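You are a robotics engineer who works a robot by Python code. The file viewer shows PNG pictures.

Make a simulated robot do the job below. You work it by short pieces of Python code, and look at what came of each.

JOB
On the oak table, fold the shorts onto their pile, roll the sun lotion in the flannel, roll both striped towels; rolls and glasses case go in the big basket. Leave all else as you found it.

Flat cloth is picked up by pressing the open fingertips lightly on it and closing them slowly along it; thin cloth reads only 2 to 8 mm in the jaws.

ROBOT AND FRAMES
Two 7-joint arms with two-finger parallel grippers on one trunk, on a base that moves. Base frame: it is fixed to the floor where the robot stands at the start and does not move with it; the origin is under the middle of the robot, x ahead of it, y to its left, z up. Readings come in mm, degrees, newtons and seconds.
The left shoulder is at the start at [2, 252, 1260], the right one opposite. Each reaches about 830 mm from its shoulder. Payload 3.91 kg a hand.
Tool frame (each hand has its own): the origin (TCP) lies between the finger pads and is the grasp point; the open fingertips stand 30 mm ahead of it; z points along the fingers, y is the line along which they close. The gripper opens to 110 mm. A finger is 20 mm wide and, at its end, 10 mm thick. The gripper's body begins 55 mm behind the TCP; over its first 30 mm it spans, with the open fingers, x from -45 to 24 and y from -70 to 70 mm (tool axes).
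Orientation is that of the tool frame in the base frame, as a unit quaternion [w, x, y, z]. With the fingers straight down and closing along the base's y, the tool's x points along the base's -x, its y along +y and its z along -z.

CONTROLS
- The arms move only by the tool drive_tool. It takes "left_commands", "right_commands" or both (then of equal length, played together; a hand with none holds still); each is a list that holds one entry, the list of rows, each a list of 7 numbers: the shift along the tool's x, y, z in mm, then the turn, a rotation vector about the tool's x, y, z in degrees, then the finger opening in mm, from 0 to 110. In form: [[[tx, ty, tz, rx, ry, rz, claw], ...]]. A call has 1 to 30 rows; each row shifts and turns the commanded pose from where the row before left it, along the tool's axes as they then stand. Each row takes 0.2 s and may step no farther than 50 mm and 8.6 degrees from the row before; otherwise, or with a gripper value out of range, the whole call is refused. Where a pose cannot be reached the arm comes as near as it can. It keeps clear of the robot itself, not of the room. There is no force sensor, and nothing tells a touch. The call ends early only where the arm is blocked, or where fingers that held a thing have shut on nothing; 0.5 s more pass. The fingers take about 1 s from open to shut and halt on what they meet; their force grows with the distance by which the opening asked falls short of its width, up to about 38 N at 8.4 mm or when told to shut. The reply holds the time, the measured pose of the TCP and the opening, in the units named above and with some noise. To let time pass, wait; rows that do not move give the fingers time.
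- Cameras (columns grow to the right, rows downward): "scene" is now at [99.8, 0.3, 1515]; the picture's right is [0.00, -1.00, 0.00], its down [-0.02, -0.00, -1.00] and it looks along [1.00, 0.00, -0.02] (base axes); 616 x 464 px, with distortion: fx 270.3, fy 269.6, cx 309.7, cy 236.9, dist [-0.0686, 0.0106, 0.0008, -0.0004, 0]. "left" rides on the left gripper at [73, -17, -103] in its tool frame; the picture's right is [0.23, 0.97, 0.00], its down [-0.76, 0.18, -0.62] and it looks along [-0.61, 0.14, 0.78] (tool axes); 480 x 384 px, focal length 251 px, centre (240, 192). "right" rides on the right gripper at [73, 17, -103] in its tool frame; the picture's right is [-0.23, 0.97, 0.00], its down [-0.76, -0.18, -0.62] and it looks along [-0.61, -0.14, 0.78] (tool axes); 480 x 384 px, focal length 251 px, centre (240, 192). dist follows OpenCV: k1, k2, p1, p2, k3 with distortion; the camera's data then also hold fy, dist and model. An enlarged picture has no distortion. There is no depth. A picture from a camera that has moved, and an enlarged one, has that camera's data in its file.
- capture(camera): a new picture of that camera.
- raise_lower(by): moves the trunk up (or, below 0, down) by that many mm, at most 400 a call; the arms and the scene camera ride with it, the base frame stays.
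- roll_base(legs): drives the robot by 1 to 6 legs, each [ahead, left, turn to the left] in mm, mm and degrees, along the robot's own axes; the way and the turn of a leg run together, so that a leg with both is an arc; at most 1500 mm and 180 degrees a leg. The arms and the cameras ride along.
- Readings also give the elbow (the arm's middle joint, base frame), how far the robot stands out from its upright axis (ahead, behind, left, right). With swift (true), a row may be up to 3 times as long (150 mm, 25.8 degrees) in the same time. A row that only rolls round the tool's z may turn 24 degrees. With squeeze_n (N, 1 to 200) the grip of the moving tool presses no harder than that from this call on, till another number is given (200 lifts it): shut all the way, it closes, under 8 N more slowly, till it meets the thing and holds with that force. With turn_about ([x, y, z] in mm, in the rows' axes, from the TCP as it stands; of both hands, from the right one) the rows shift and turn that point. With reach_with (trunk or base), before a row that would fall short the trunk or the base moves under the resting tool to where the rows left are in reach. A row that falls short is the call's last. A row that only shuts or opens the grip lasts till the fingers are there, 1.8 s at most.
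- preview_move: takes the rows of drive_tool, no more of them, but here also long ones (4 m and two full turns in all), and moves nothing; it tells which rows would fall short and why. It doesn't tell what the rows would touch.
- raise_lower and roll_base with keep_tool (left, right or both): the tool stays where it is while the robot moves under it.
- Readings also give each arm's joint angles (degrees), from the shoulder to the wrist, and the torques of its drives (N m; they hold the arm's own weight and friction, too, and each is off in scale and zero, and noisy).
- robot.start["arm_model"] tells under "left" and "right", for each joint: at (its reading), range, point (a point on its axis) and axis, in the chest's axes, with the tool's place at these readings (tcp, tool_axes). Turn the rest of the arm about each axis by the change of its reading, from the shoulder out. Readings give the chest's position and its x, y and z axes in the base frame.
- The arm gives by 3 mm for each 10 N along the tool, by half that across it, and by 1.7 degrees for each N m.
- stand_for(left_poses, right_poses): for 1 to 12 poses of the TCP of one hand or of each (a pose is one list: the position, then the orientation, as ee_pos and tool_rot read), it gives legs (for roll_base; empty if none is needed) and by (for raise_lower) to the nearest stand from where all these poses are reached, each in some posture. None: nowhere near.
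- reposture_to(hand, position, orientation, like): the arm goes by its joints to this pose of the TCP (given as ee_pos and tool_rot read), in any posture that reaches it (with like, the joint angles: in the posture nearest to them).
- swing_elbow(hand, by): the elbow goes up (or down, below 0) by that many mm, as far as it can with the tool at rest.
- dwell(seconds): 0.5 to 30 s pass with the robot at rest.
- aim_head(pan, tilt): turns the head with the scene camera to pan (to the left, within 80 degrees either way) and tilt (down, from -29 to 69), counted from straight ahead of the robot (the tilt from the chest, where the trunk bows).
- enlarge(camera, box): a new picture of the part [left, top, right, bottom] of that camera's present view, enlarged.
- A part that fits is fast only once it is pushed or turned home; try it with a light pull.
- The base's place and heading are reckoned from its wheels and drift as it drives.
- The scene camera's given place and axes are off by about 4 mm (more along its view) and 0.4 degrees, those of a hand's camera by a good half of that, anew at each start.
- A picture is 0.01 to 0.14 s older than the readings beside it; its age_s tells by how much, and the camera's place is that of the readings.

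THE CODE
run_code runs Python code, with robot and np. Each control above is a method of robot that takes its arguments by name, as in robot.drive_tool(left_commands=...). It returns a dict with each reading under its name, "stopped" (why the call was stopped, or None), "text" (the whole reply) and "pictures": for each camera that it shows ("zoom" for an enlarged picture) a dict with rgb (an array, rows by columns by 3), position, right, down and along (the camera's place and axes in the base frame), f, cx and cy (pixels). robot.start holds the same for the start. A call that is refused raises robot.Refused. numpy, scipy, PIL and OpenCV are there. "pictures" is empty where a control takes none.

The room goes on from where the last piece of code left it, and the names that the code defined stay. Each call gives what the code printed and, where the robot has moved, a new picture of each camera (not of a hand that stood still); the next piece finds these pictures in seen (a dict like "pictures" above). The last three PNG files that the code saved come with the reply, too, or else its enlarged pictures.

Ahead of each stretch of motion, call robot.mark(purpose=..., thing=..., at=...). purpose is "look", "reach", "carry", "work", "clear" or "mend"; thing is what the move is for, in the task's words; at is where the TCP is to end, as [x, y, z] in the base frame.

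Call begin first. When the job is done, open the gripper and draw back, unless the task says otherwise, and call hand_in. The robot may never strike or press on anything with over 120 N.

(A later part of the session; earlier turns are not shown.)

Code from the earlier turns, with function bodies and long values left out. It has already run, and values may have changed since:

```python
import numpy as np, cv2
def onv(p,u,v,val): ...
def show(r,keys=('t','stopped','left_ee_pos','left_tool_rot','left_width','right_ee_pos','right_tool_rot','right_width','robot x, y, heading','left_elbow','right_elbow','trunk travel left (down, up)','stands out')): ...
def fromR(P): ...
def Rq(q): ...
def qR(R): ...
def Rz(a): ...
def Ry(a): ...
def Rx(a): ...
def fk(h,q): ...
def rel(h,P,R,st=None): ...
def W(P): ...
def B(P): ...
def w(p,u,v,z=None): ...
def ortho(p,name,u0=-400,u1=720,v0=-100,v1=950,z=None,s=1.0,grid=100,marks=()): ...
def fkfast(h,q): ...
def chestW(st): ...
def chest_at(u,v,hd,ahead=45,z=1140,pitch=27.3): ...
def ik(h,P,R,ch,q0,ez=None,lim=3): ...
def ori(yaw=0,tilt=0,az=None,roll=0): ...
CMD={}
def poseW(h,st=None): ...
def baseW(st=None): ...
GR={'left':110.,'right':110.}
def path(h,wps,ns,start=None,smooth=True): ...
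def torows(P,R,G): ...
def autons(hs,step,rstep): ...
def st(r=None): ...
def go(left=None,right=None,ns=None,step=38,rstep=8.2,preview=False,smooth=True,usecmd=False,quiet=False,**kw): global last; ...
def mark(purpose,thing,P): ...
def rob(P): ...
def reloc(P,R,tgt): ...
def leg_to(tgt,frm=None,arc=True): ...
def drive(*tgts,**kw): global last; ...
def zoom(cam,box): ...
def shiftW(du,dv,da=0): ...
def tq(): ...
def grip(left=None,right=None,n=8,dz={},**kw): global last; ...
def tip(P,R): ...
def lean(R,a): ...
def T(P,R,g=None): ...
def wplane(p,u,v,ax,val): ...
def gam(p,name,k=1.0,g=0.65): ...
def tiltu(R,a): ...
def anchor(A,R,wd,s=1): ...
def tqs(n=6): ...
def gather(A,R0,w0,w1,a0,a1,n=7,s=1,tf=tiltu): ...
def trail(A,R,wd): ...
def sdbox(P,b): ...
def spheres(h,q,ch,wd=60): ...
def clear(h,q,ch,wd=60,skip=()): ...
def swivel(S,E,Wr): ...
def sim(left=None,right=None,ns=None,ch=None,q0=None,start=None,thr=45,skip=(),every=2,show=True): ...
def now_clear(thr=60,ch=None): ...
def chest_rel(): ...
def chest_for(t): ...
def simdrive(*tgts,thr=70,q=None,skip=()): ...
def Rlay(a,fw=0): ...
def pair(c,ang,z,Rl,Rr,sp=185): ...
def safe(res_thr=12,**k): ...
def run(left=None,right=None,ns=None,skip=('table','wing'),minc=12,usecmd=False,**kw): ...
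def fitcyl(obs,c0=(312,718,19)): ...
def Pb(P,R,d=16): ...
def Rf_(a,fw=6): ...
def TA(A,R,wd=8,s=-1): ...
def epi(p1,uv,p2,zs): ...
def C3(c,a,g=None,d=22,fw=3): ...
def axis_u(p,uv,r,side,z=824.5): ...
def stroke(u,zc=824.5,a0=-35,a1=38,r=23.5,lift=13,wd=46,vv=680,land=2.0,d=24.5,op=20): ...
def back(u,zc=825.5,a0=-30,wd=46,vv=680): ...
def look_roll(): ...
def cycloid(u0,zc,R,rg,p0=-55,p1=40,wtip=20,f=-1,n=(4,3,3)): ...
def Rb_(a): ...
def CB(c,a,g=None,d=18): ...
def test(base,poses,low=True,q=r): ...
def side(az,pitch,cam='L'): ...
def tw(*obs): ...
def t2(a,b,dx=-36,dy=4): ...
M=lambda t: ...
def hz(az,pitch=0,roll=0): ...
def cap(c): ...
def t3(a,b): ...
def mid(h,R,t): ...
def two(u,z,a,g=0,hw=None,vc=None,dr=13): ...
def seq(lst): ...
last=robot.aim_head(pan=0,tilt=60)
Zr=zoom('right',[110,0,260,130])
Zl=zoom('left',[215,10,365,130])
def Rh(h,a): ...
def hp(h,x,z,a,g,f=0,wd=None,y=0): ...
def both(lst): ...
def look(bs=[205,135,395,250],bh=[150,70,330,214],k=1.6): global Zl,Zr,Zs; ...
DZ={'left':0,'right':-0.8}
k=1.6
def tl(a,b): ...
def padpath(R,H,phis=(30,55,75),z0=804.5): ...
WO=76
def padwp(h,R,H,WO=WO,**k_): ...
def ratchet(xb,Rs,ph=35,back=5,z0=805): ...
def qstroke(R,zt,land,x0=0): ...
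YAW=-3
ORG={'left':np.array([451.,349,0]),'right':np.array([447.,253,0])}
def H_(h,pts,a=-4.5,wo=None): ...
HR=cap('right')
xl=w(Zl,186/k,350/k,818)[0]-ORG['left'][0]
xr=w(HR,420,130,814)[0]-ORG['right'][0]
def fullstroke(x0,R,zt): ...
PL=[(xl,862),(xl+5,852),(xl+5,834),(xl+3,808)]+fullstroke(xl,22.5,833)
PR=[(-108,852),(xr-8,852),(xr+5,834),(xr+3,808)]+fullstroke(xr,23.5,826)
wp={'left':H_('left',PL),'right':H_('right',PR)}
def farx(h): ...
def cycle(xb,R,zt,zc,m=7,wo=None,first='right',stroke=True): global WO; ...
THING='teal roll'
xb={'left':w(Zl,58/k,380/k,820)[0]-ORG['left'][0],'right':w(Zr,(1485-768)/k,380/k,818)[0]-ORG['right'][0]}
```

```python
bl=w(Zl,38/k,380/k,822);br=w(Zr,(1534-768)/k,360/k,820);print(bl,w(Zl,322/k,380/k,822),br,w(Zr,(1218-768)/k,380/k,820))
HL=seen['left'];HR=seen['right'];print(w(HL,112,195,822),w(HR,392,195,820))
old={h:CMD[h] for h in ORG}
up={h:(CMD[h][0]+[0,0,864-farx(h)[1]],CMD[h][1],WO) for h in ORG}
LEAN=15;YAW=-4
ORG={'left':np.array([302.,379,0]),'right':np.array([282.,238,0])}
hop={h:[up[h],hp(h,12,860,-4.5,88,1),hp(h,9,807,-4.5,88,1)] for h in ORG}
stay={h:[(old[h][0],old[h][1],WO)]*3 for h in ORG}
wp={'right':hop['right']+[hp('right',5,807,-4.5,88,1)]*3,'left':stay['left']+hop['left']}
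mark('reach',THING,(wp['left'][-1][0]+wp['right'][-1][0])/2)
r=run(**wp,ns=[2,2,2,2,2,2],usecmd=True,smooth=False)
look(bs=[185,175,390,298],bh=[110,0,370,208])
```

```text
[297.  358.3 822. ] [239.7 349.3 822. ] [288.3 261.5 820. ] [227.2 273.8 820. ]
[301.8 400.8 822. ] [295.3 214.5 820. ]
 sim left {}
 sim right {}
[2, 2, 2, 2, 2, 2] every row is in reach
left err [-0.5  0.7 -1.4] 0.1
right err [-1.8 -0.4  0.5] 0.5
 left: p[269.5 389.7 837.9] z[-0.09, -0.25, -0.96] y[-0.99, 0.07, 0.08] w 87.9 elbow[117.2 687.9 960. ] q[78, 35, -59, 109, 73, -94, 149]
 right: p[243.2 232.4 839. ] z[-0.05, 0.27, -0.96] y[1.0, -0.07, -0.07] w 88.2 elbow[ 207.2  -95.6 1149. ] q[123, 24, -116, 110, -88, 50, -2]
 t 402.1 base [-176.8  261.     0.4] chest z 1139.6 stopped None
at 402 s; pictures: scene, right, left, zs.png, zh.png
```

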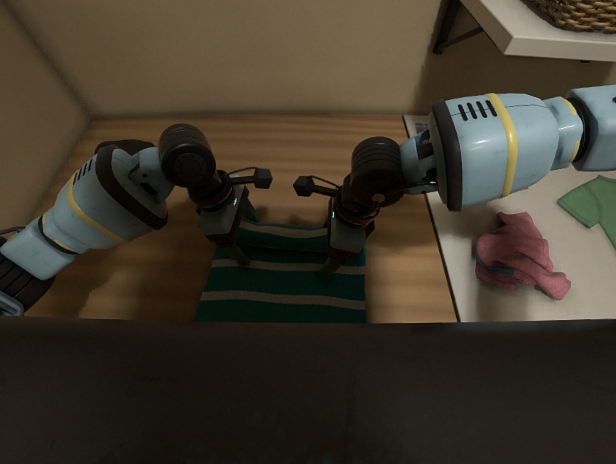

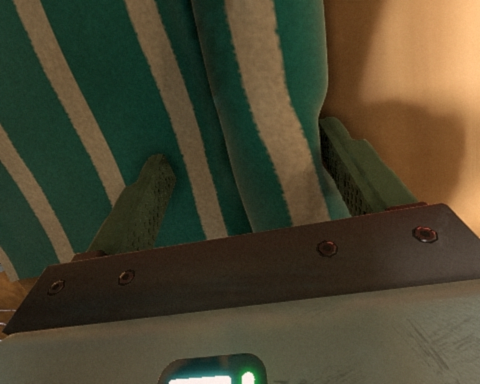

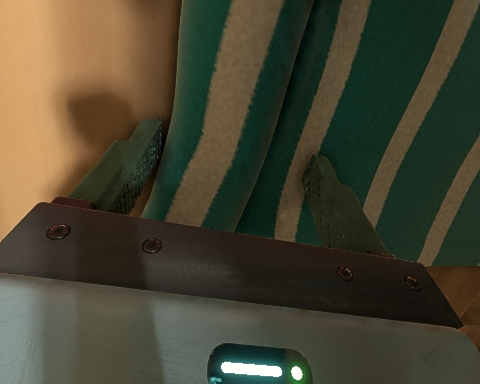

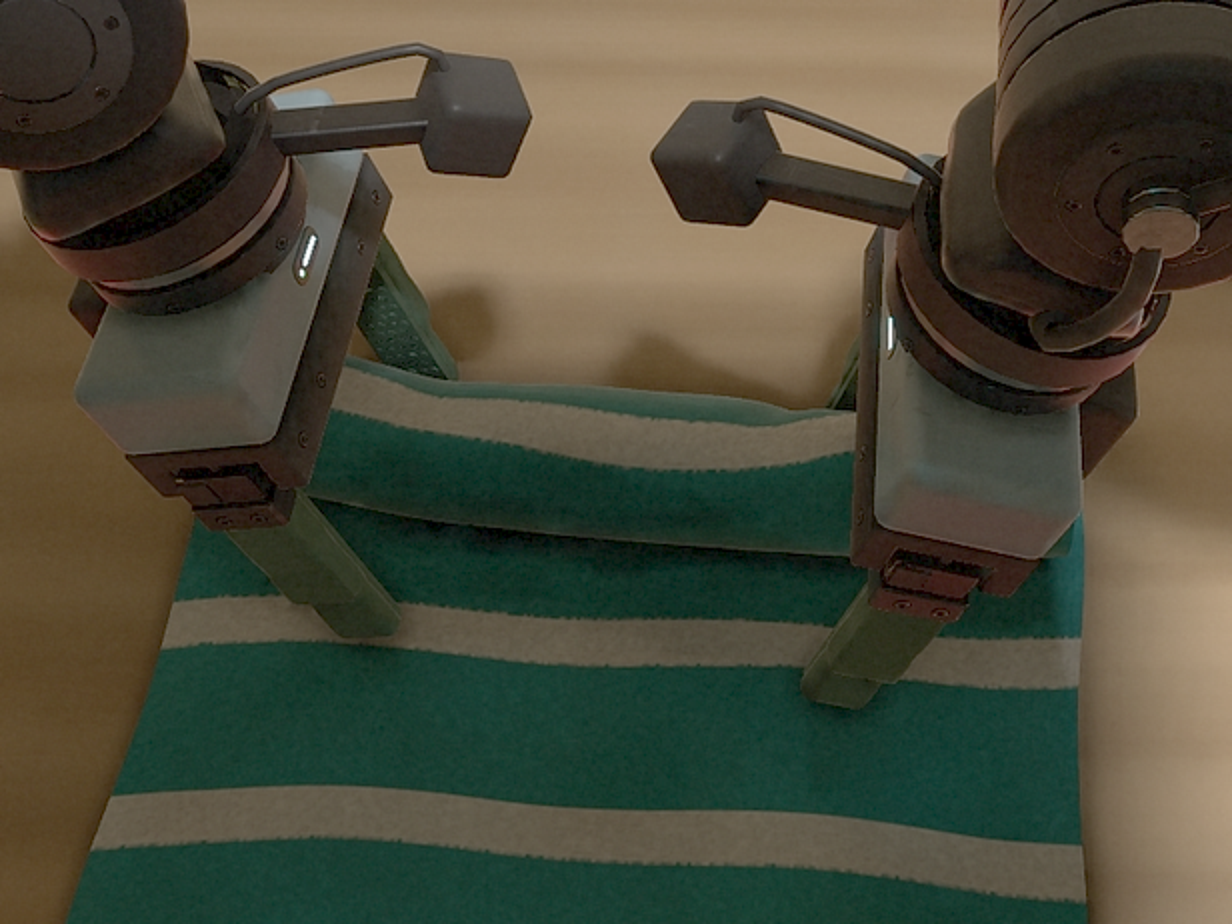

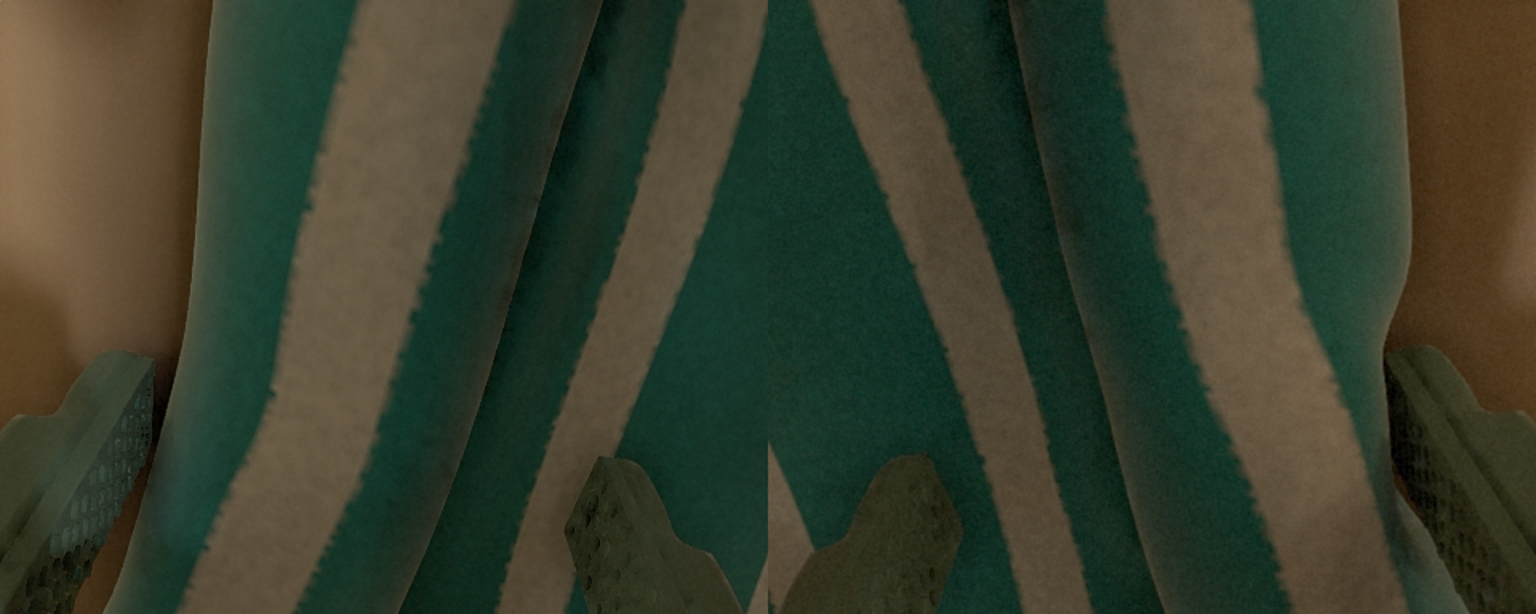

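```python
ORG={'left':np.array([308.,379,0]),'right':np.array([292.,238,0])}
wp=both([(-3,809,-4.5,62,1),(-8,810,-4.5,42,1)])
YAW=-2.5;ORG={'left':np.array([470.,372,0]),'right':np.array([460.,231,0])}
w2=both([(-120,813,-4,42,1),(-40,813,-3,42,1),(-8,810,-3,42,1)])
for h in wp: wp[h]+=w2[h]
mark('work',THING,(wp['left'][-1][0]+wp['right'][-1][0])/2)
r=run(**wp,ns=[2,2,2,3,2],usecmd=True)
look(bs=[185,140,400,301],bh=[110,0,370,208])
```

```text
sim left {}
 sim right {}
[2, 2, 2, 3, 2] every row is in reach
left err [-0.5  0.2 -0.9] 0.4
right err [-1.  -0.1  1. ] 0.2
 left: p[442.4 381.1 839.1] z[-0.07, -0.25, -0.97] y[-1.0, 0.05, 0.05] w 41.8 elbow[ 190.1  586.6 1006.1] q[93, 17, -60, 60, 72, -90, 124]
 right: p[431.2 224.4 840.2] z[-0.04, 0.26, -0.97] y[1.0, -0.04, -0.05] w 41.5 elbow[ 222.4  -27.5 1108. ] q[115, 12, -107, 61, -70, 64, -43]
 t 405.0 base [-176.8  261.     0.4] chest z 1138.7 stopped None
at 405 s; pictures: scene, right, left, zs.png, zh.png
```

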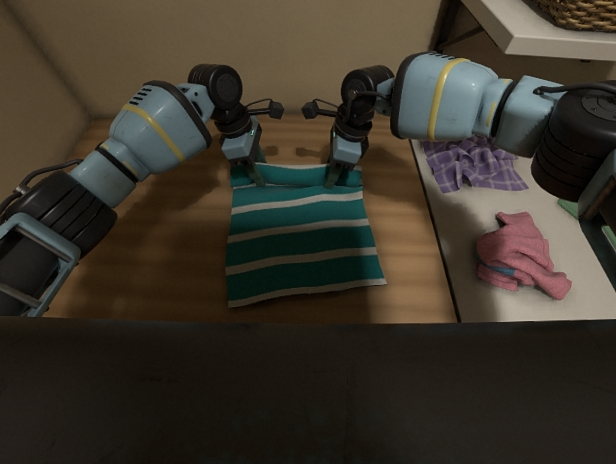

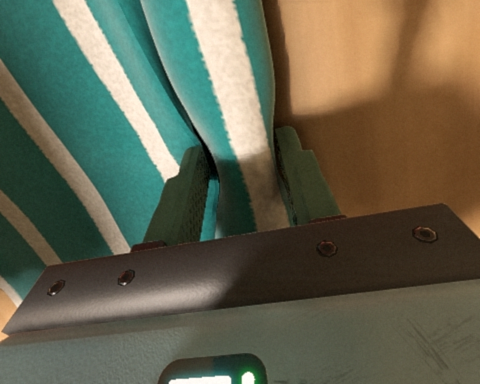

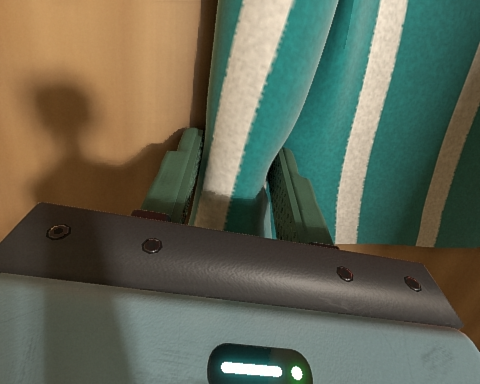

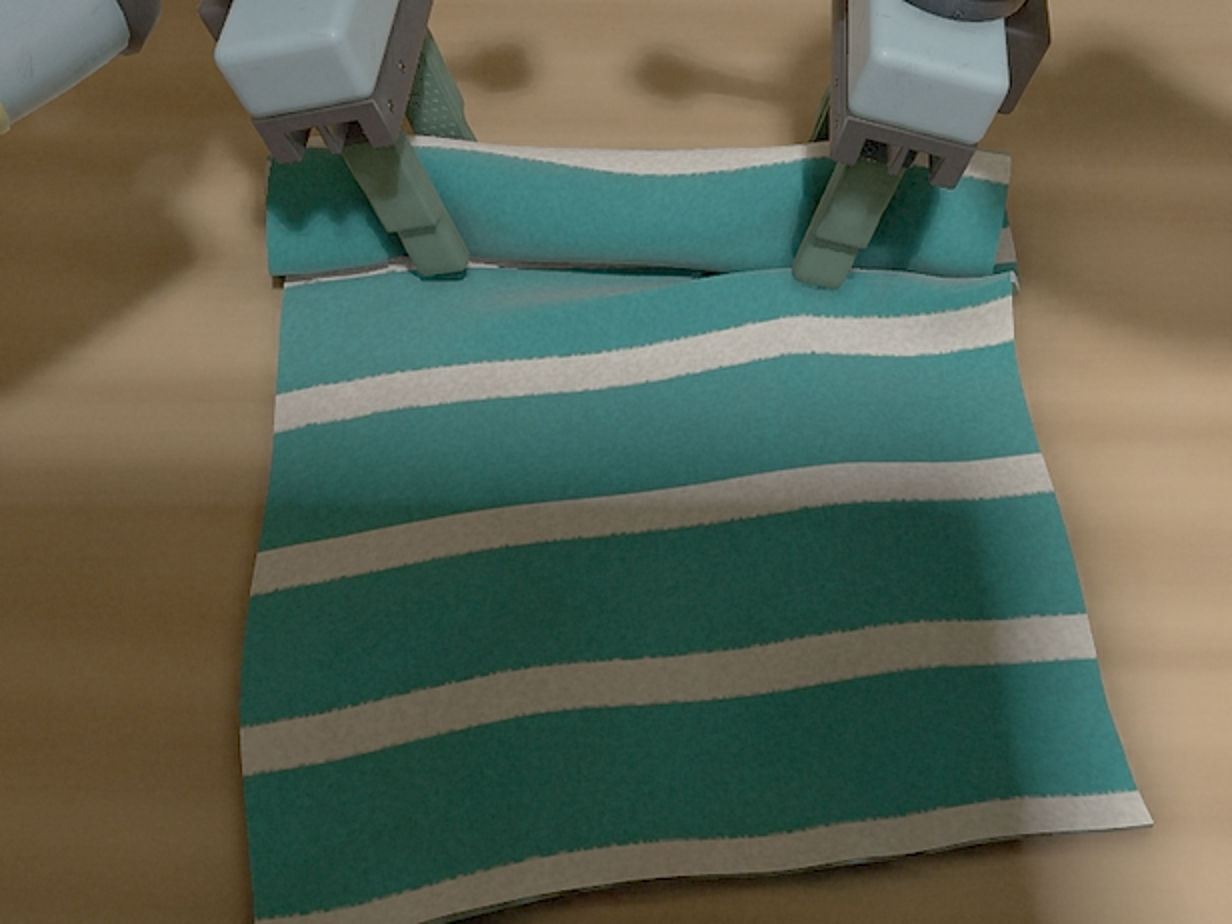

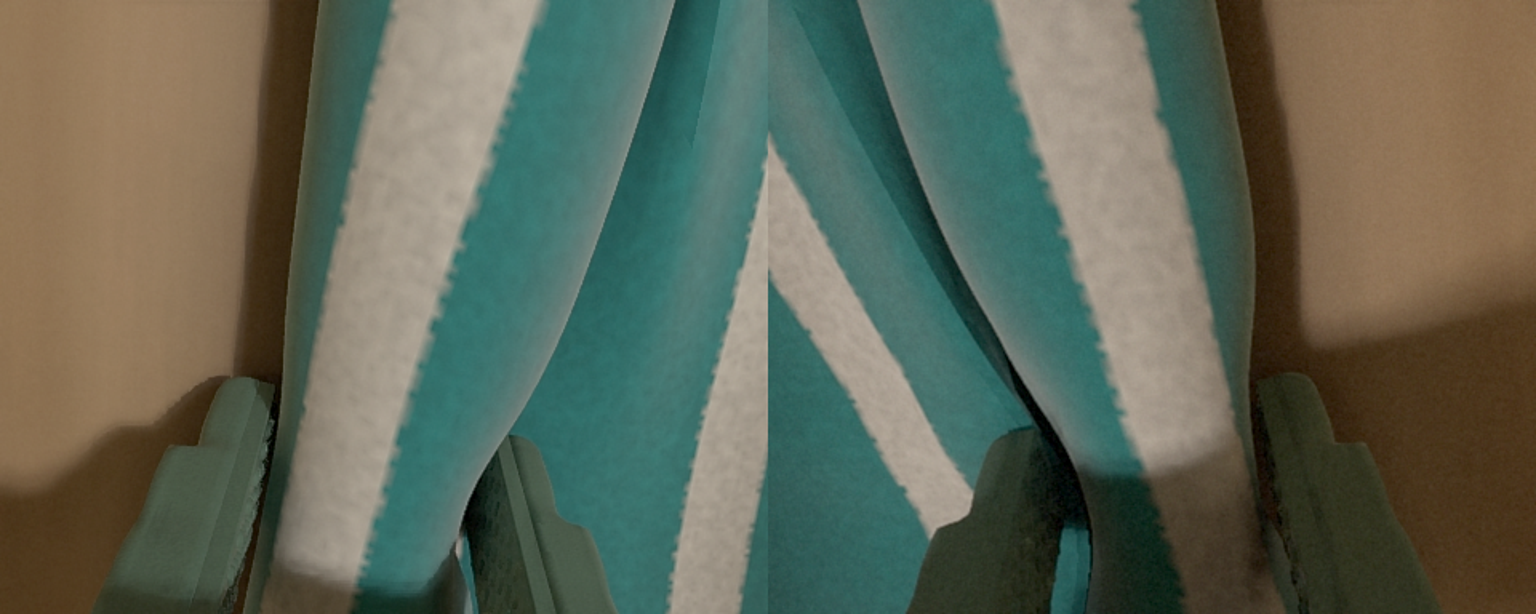

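```python
wp={'left':[hp('left',-4,809,-5,62,1),hp('left',0,807.5,-4.5,88,1),hp('left',1,807.5,-4.5,88,1)],
    'right':[hp('right',-4,809,-3,62,1),hp('right',0,808,-2.5,80,1),hp('right',1,807.5,-5,88,1)]}
WO=88
mark('mend',THING,(wp['left'][-1][0]+wp['right'][-1][0])/2)
r=run(**wp,ns=[2,2,1],usecmd=True)
look(bs=[185,140,400,301],bh=[110,0,370,208])
```

```text
sim left {}
 sim right {}
[2, 2, 1] every row is in reach
left err [-0.8  0.5 -1.2] 0.3
right err [-1.3  0.5  1.3] 0.2
 left: p[429.  382.  838.6] z[-0.09, -0.25, -0.96] y[-1.0, 0.05, 0.08] w 87.6 elbow[ 185.8  594.4 1000.9] q[91, 18, -60, 64, 73, -92, 126]
 right: p[418.1 225.5 840.7] z[-0.07, 0.27, -0.96] y[1.0, -0.04, -0.09] w 87.6 elbow[ 221.8  -34.4 1108.1] q[115, 13, -107, 64, -70, 65, -41]
 t 406.4 base [-176.7  261.     0.4] chest z 1138.7 stopped None
at 406 s; pictures: scene, right, left, zs.png, zh.png
```

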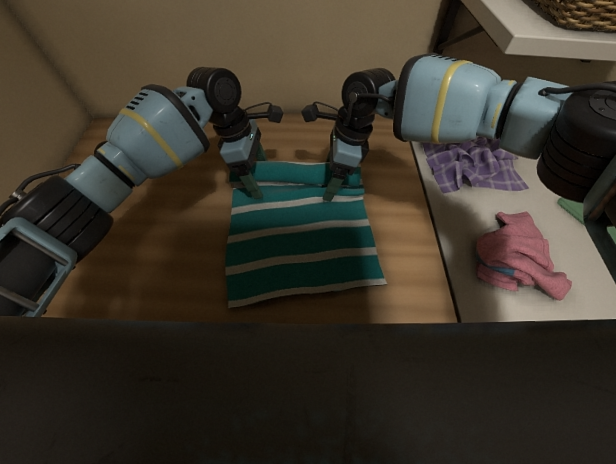

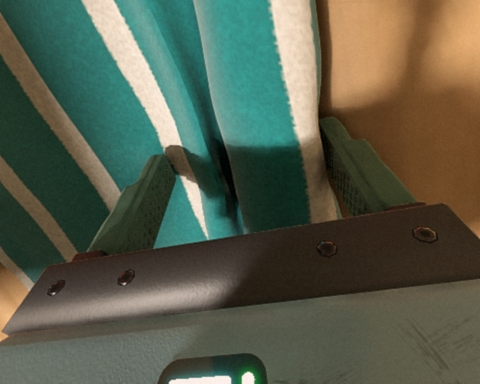

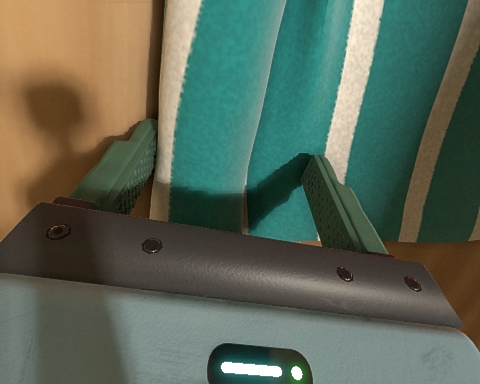

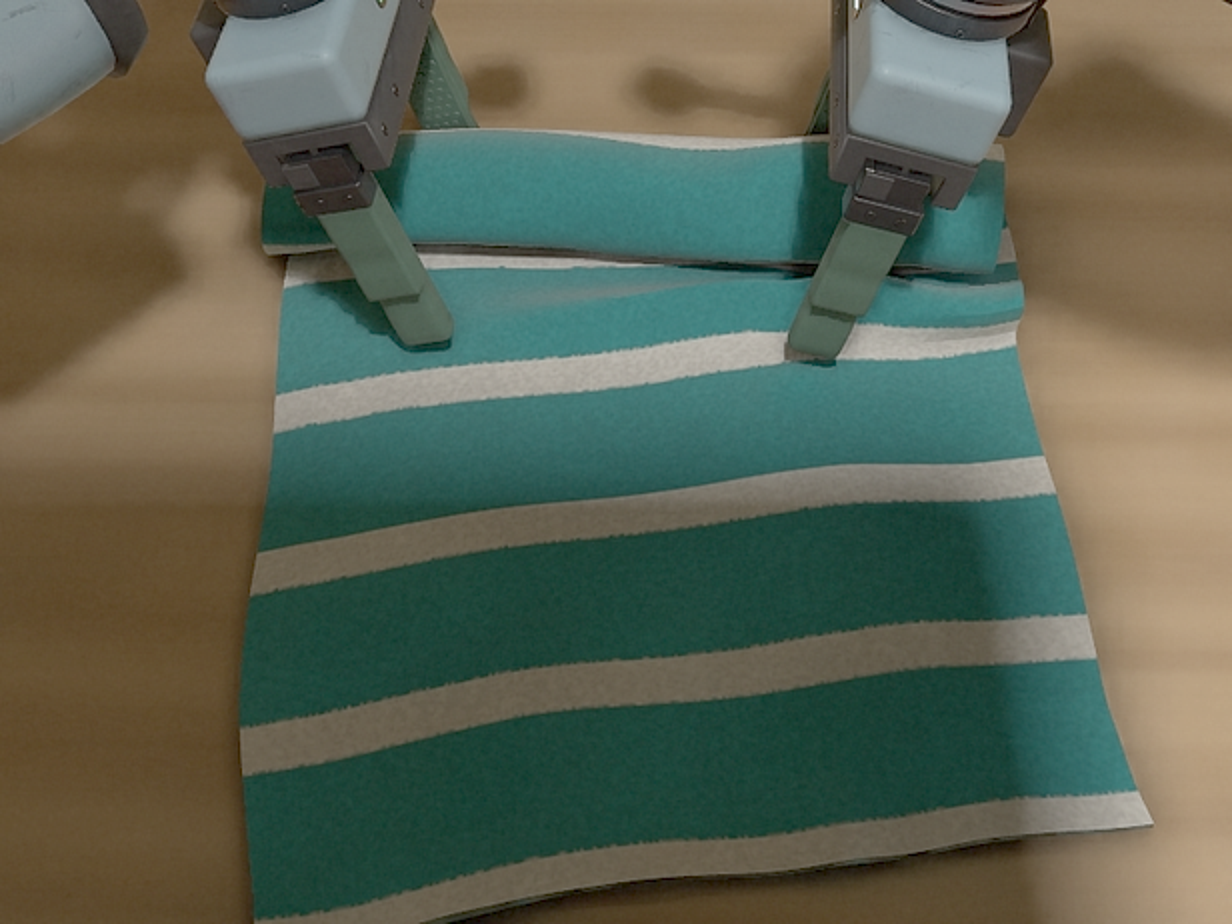

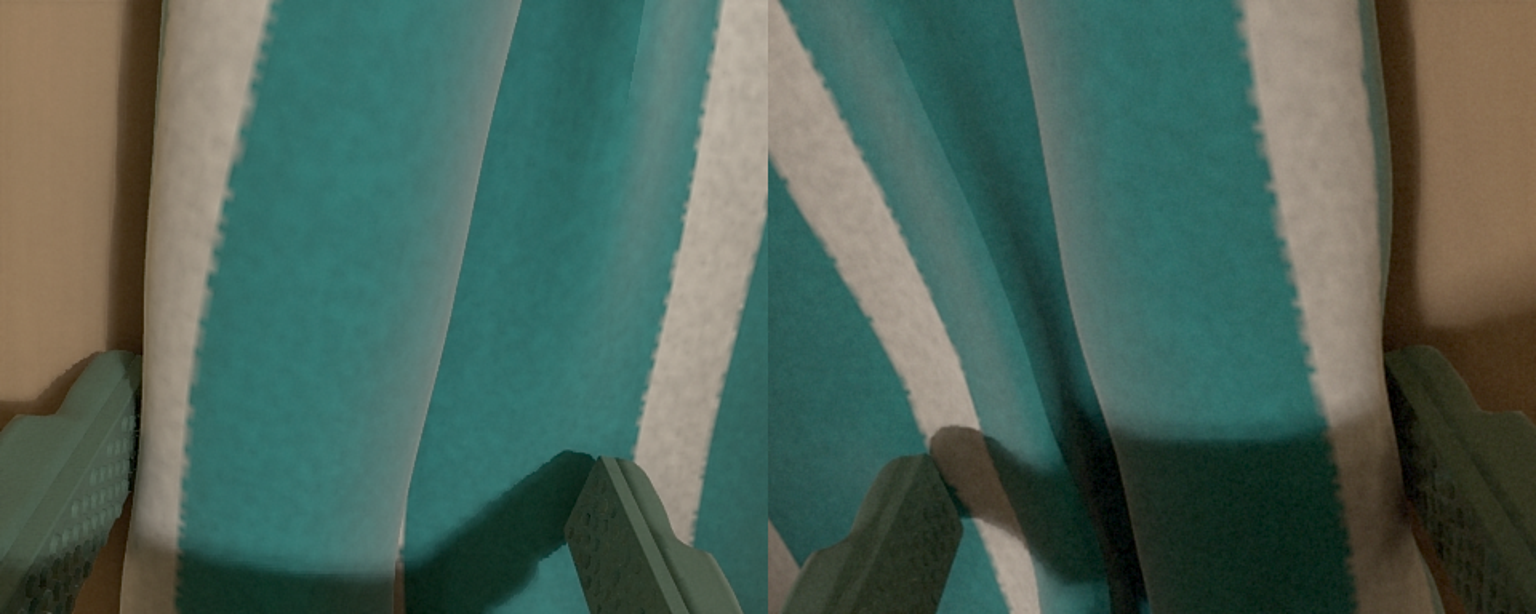

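```python
xa=218-ORG['right'][0]
Rw=[hp('right',4,868,-4,88,1),hp('right',-170,850,3,60,-1,None,25),hp('right',xa,826,6,40,-1,None,48),hp('right',xa,807,6,40,-1,None,50),hp('right',xa-30,807,6,40,-1,None,46),hp('right',xa-30,835,4,46,-1,None,44)]
mark('mend','tail of the teal towel',Rw[-2][0])
r=run(right=Rw[:5],ns=[2,4,2,2,2],usecmd=True)
Zs=zoom('scene',[185,140,420,316]);gam(Zs,'/tmp/zs.png',2.0,0.55)
```

```text
sim right {}
[2, 4, 3, 2, 2] every row is in reach
right err [-1.2  0.2  0.6] 0.2
 left: p[429.1 382.  838.8] z[-0.09, -0.25, -0.96] y[-1.0, 0.05, 0.08] w 87.6 elbow[ 185.8  594.4 1000.9] q[91, 18, -60, 64, 73, -92, 126]
 right: p[201.5 188.6 837.7] z[0.12, 0.25, -0.96] y[0.99, -0.05, 0.11] w 39.7 elbow[ 189.4 -136.5 1157. ] q[126, 31, -121, 128, -113, 51, 16]
 t 409.5 base [-176.8  261.     0.4] chest z 1139.5 stopped None
at 409 s; pictures: scene, right, zs.png
```

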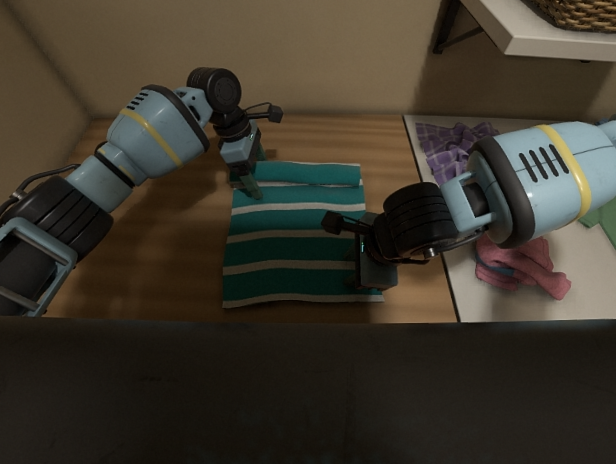

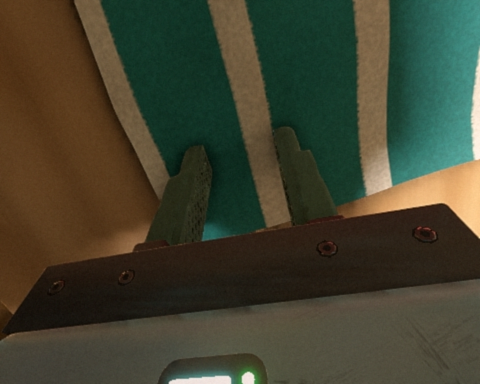

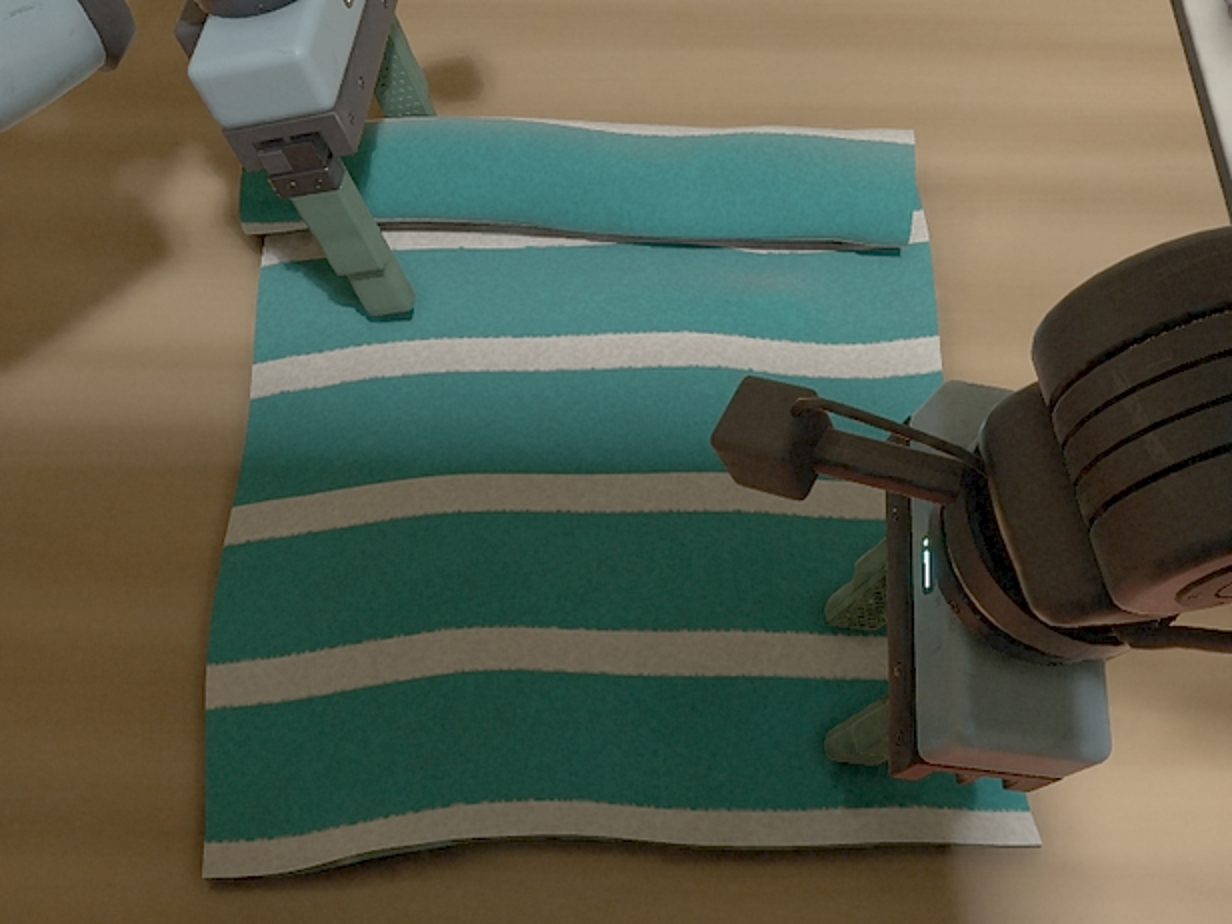

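```python
print([w(Zs,x/2,y/2,826) for x,y in[(440,116),(640,125),(760,126),(900,129)]])
YAW=-0.5;ORG={'left':np.array([471.,372,0]),'right':np.array([463.,231,0])}
Rw=[hp('right',xa-30,835,4,46,-1,None,44),hp('right',-110,866,-2,80,1,None,10),hp('right',6,866,-4.5,88,1),hp('right',9,807.5,-4.5,88,1)]
mark('reach',THING,Rw[-1][0])
r=run(right=Rw,ns=[1,3,3,2],usecmd=True,quiet=True)
wp={'left':H_('left',[(1,807.5)]+fullstroke(1,27.5,838)),'right':H_('right',[(4,807.5)]+fullstroke(2,27,834))}
mark('work',THING,(wp['left'][-1][0]+wp['right'][-1][0])/2)
r=run(**wp,ns=[1]*6,usecmd=True,smooth=False)
look(bs=[185,150,400,311],bh=[90,0,390,240])
```

```text
[array([482.3, 364.9, 826. ]), array([477.2, 273.1, 826. ]), array([476.9, 218.4, 826. ]), array([475.4, 154.7, 826. ])]
 sim right {}
[1, 3, 3, 2] every row is in reach
 sim left {}
 sim right {}
[1, 1, 1, 1, 1, 1] every row is in reach
left err [-1.1 -0.1 -1.3] 0.4
right err [-1.8 -0.4  1.3] 0.5
 left: p[331.2 380.9 869. ] z[-0.07, -0.26, -0.96] y[-1.0, 0.01, 0.07] w 87.6 elbow[149.9 658.5 980.8] q[85, 30, -58, 96, 75, -96, 147]
 right: p[325.2 224.  866.8] z[-0.07, 0.25, -0.96] y[1.0, -0.01, -0.07] w 88.2 elbow[ 209.5  -85.3 1154. ] q[124, 22, -112, 94, -75, 57, -24]
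 t 413.4 base [-176.8  261.     0.4] chest z 1139.2 stopped None
at 413 s; pictures: scene, right, left, zs.png, zh.png
```

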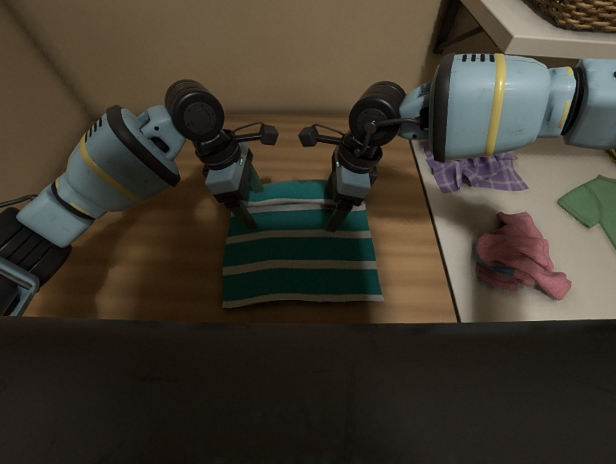

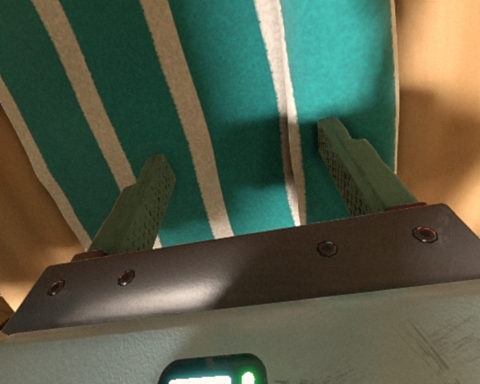

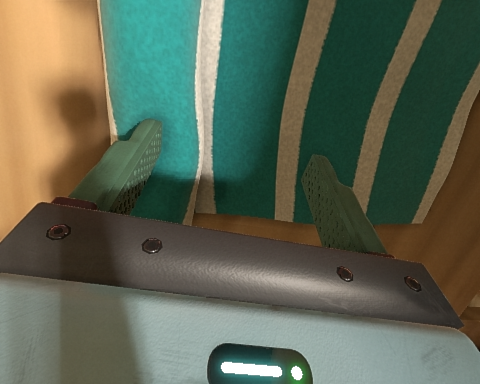

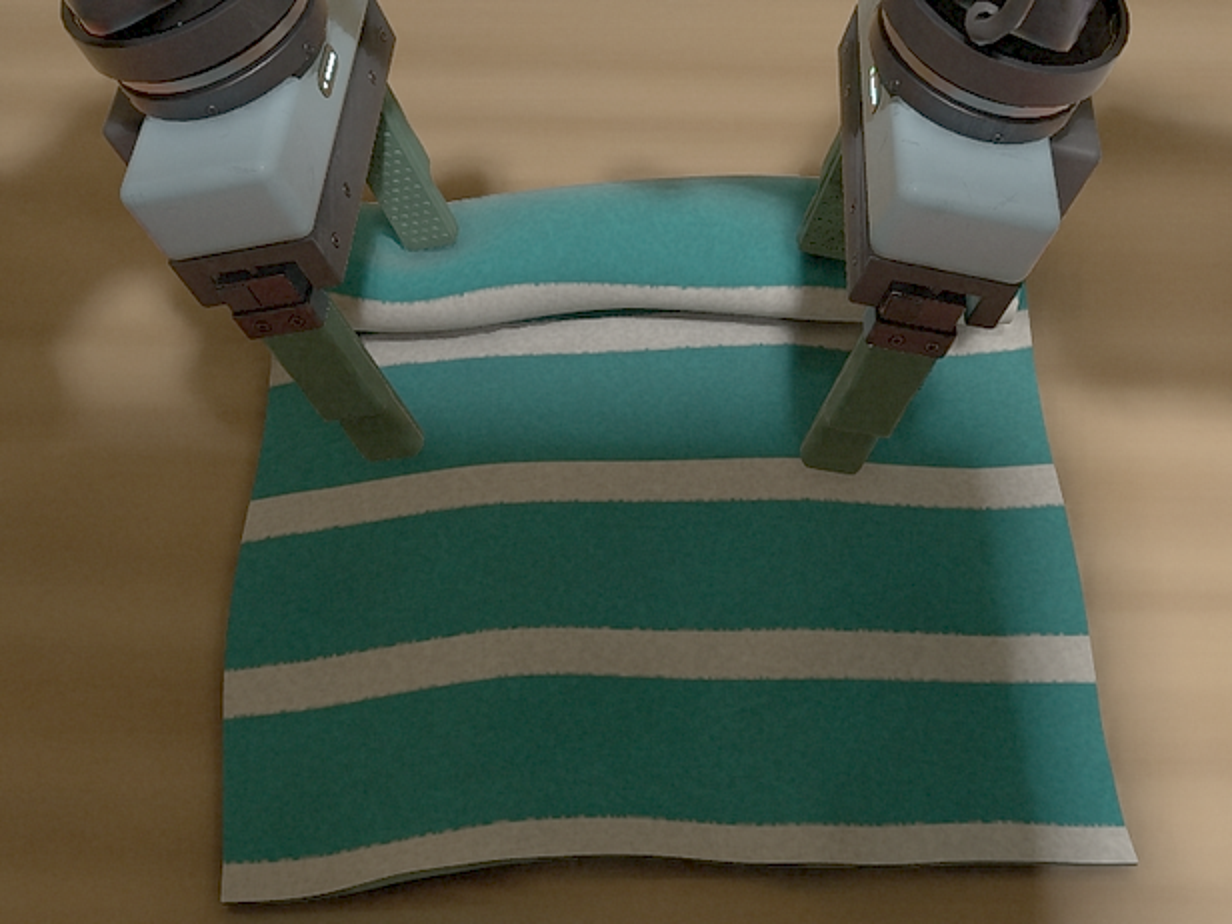

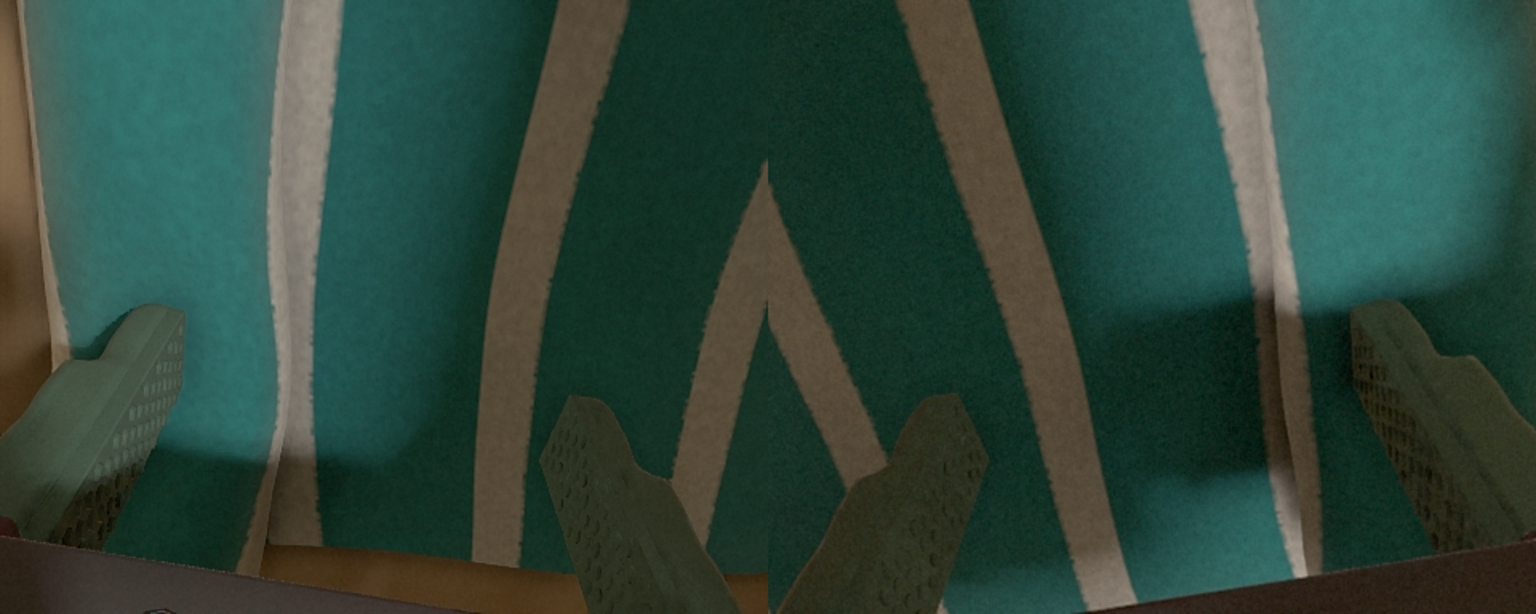

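```python
HR=seen['right'];HL=seen['left']
bl=w(Zl,52/k,340/k,823);br=w(HR,398,130,820);print(bl,w(Zl,275/k,340/k,823),br,w(Zr,(1277-768)/k,340/k,820))
xb={'left':bl[0]-ORG['left'][0],'right':br[0]-ORG['right'][0]};print(xb)
r=cycle(xb,{'left':28,'right':29.5},{'left':838,'right':830},868,m=8,wo=92)
look(bs=[185,165,400,326],bh=[90,0,410,256])
```

```text
[406.5 380.  823. ] [355.3 370.1 823. ] [417.1 221.7 820. ] [354.  232.9 820. ]
{'left': np.float64(-64.45656436636801), 'right': np.float64(-45.89556448186994)}
 sim left {}
 sim right {}
[2, 2, 2, 2, 1, 2, 1, 1, 1, 1, 1] every row is in reach
left err [-1.   0.1 -1.1] 0.3
right err [-1.5 -0.5  1.1] 0.6
 left: p[264.1 381.7 869.4] z[-0.07, -0.26, -0.96] y[-1.0, 0.01, 0.07] w 90.8 elbow[124.4 685.3 967. ] q[80, 35, -57, 112, 74, -97, 157]
 right: p[268.6 224.4 862.8] z[-0.07, 0.26, -0.96] y[1.0, -0.01, -0.07] w 91.9 elbow[ 205.3  -97.5 1166.1] q[126, 24, -116, 106, -80, 53, -12]
 t 417.5 base [-176.8  261.     0.4] chest z 1139.3 stopped None
at 418 s; pictures: scene, right, left, zs.png, zh.png
```

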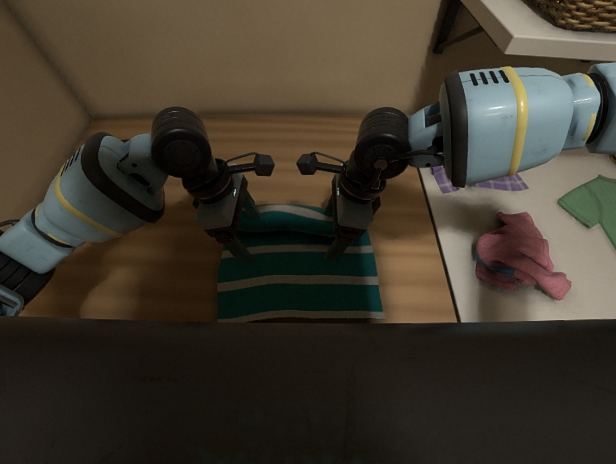

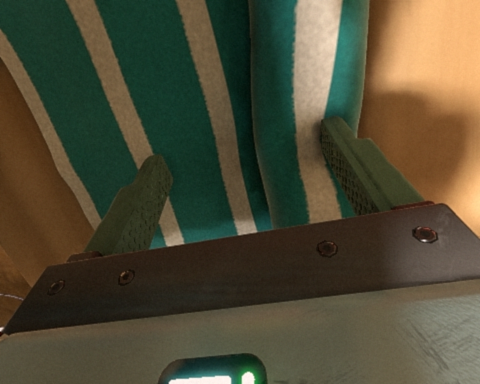

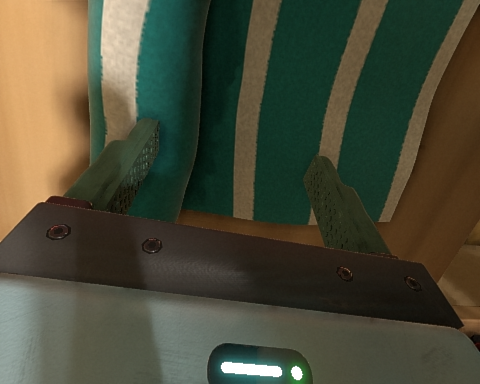

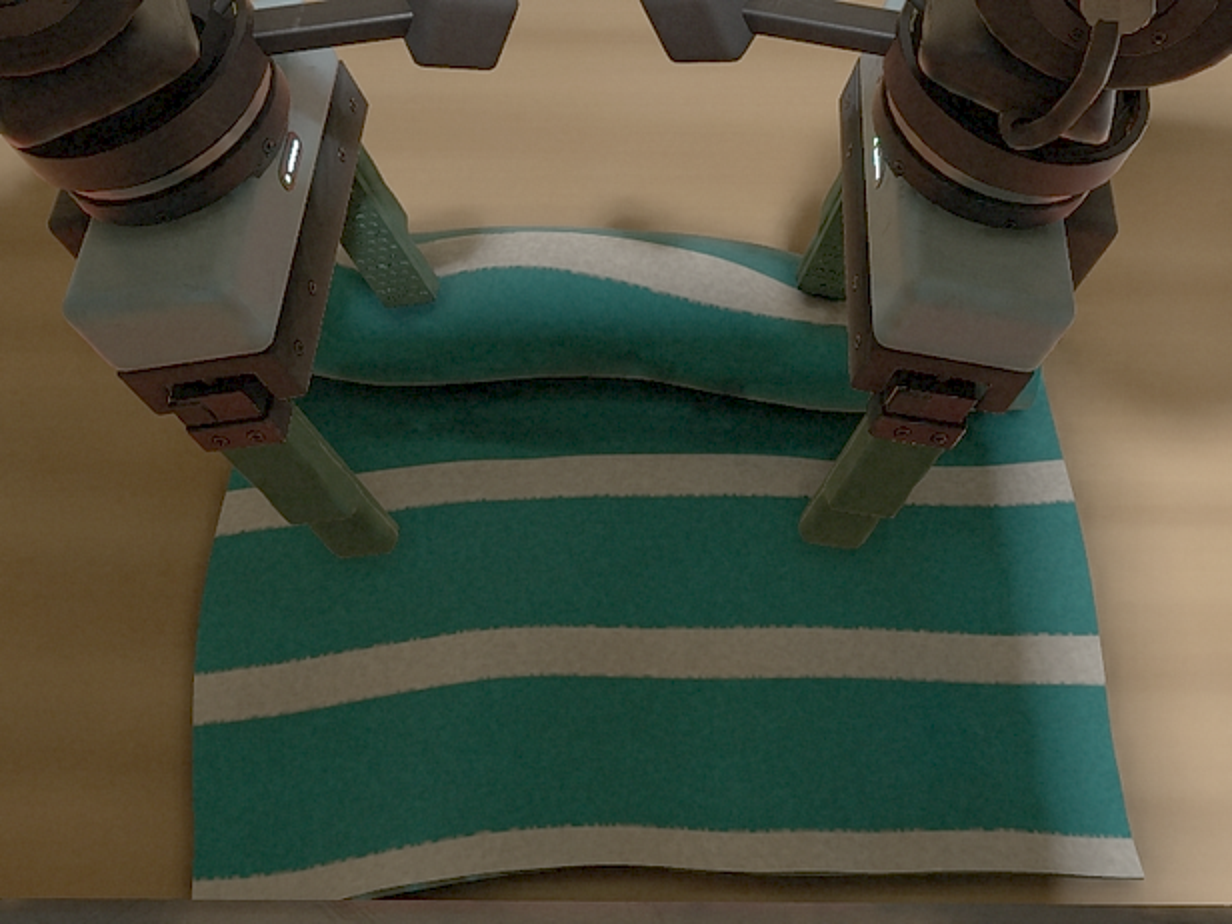

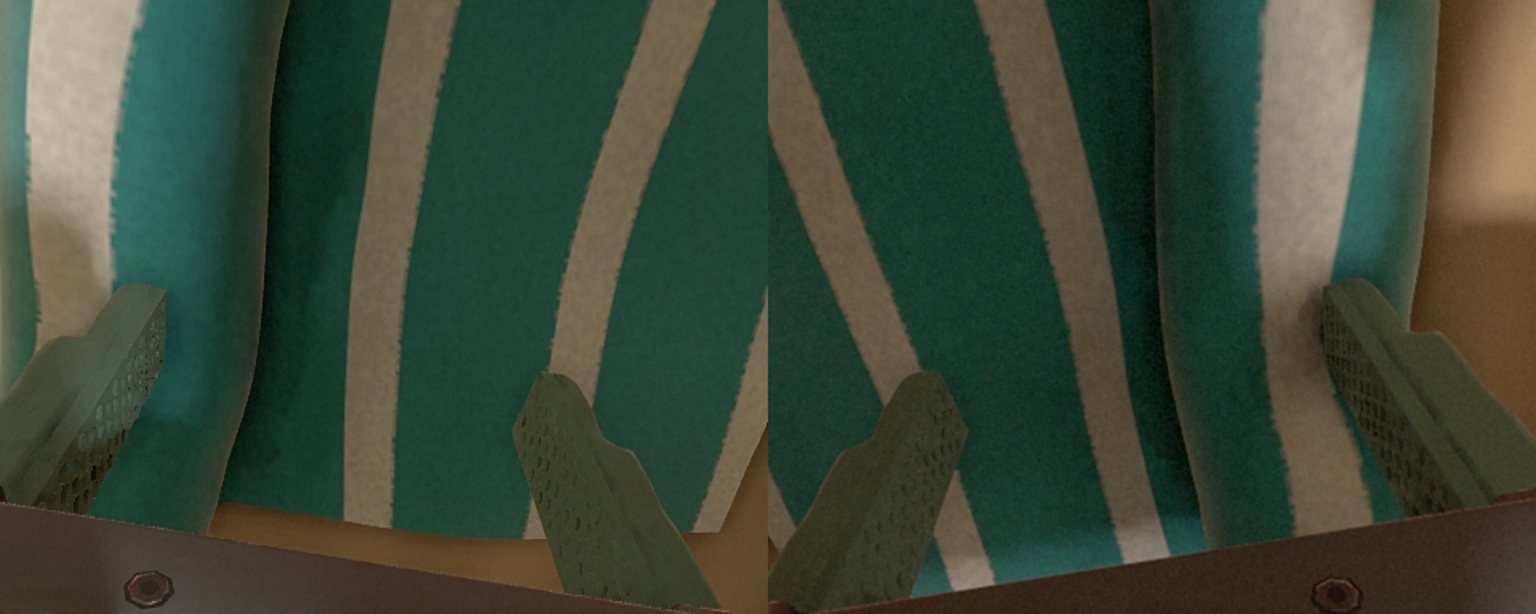

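```python
b0=baseW();P0={h:poseW(h) for h in ORG}
ch=chest_at(b0[0]-130,b0[1],b0[2])
for h in ORG:
    q,e,E,Wr=ik(h,*P0[h],ch,last[h+'_joint angles']);print(h,q.round(),round(e,1),{n:(round(d),p) for n,(d,p) in clear(h,q,ch,90,('table',)).items() if d<80})
mark('work',THING,(P0['left'][0]+P0['right'][0])/2)
last=robot.roll_base(legs=[[-130,0,0]],keep_tool='both');st();print(last['text'][:300])
for h in ORG: print(poseW(h)[0]-P0[h][0]);CMD[h]=poseW(h)
look(bs=[200,130,400,280],bh=[70,0,410,272])
```

```text
left [ 90.  23. -58.  78.  74. -95. 136.] 0.0 {'pile': (63, 'elbow')}
right [ 119.   15. -108.   71.  -70.   64.  -39.] 0.0 {}
 left: p[263.  382.7 869.7] z[-0.08, -0.26, -0.96] y[-1.0, 0.01, 0.08] w 90.8 elbow[ 42.5 624.8 997.9] q[90, 23, -58, 79, 74, -95, 137]
 right: p[268.2 225.8 862.5] z[-0.07, 0.26, -0.96] y[1.0, -0.0, -0.07] w 91.9 elbow[  89.4  -50.2 1129.9] q[119, 16, -108, 72, -70, 64, -38]
 t 420.8 base [-305.8  264.6    0.4] chest z 1139.5 stopped None
t: 420.8
left_ee_pos: [2205.4, 223.3, 869.7]
left_tool_rot: [-0.121, -0.681, 0.719, -0.061]
left_width: 90.8
left_joint angles: [89.6, 23.2, -57.9, 78.7, 74.2, -95.4, 136.7]
left_joint torques: [12.92, 1.53, 9.51, 3.08, 0.06, 0.1, 0.33]
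left_elbow: [1998.8, 477.3, 997.9]
right_ee_pos: [2201.8, 66.3,
[-1.1  1.   0.3]
[-0.4  1.4 -0.3]
at 421 s; pictures: scene, zs.png, zh.png
```

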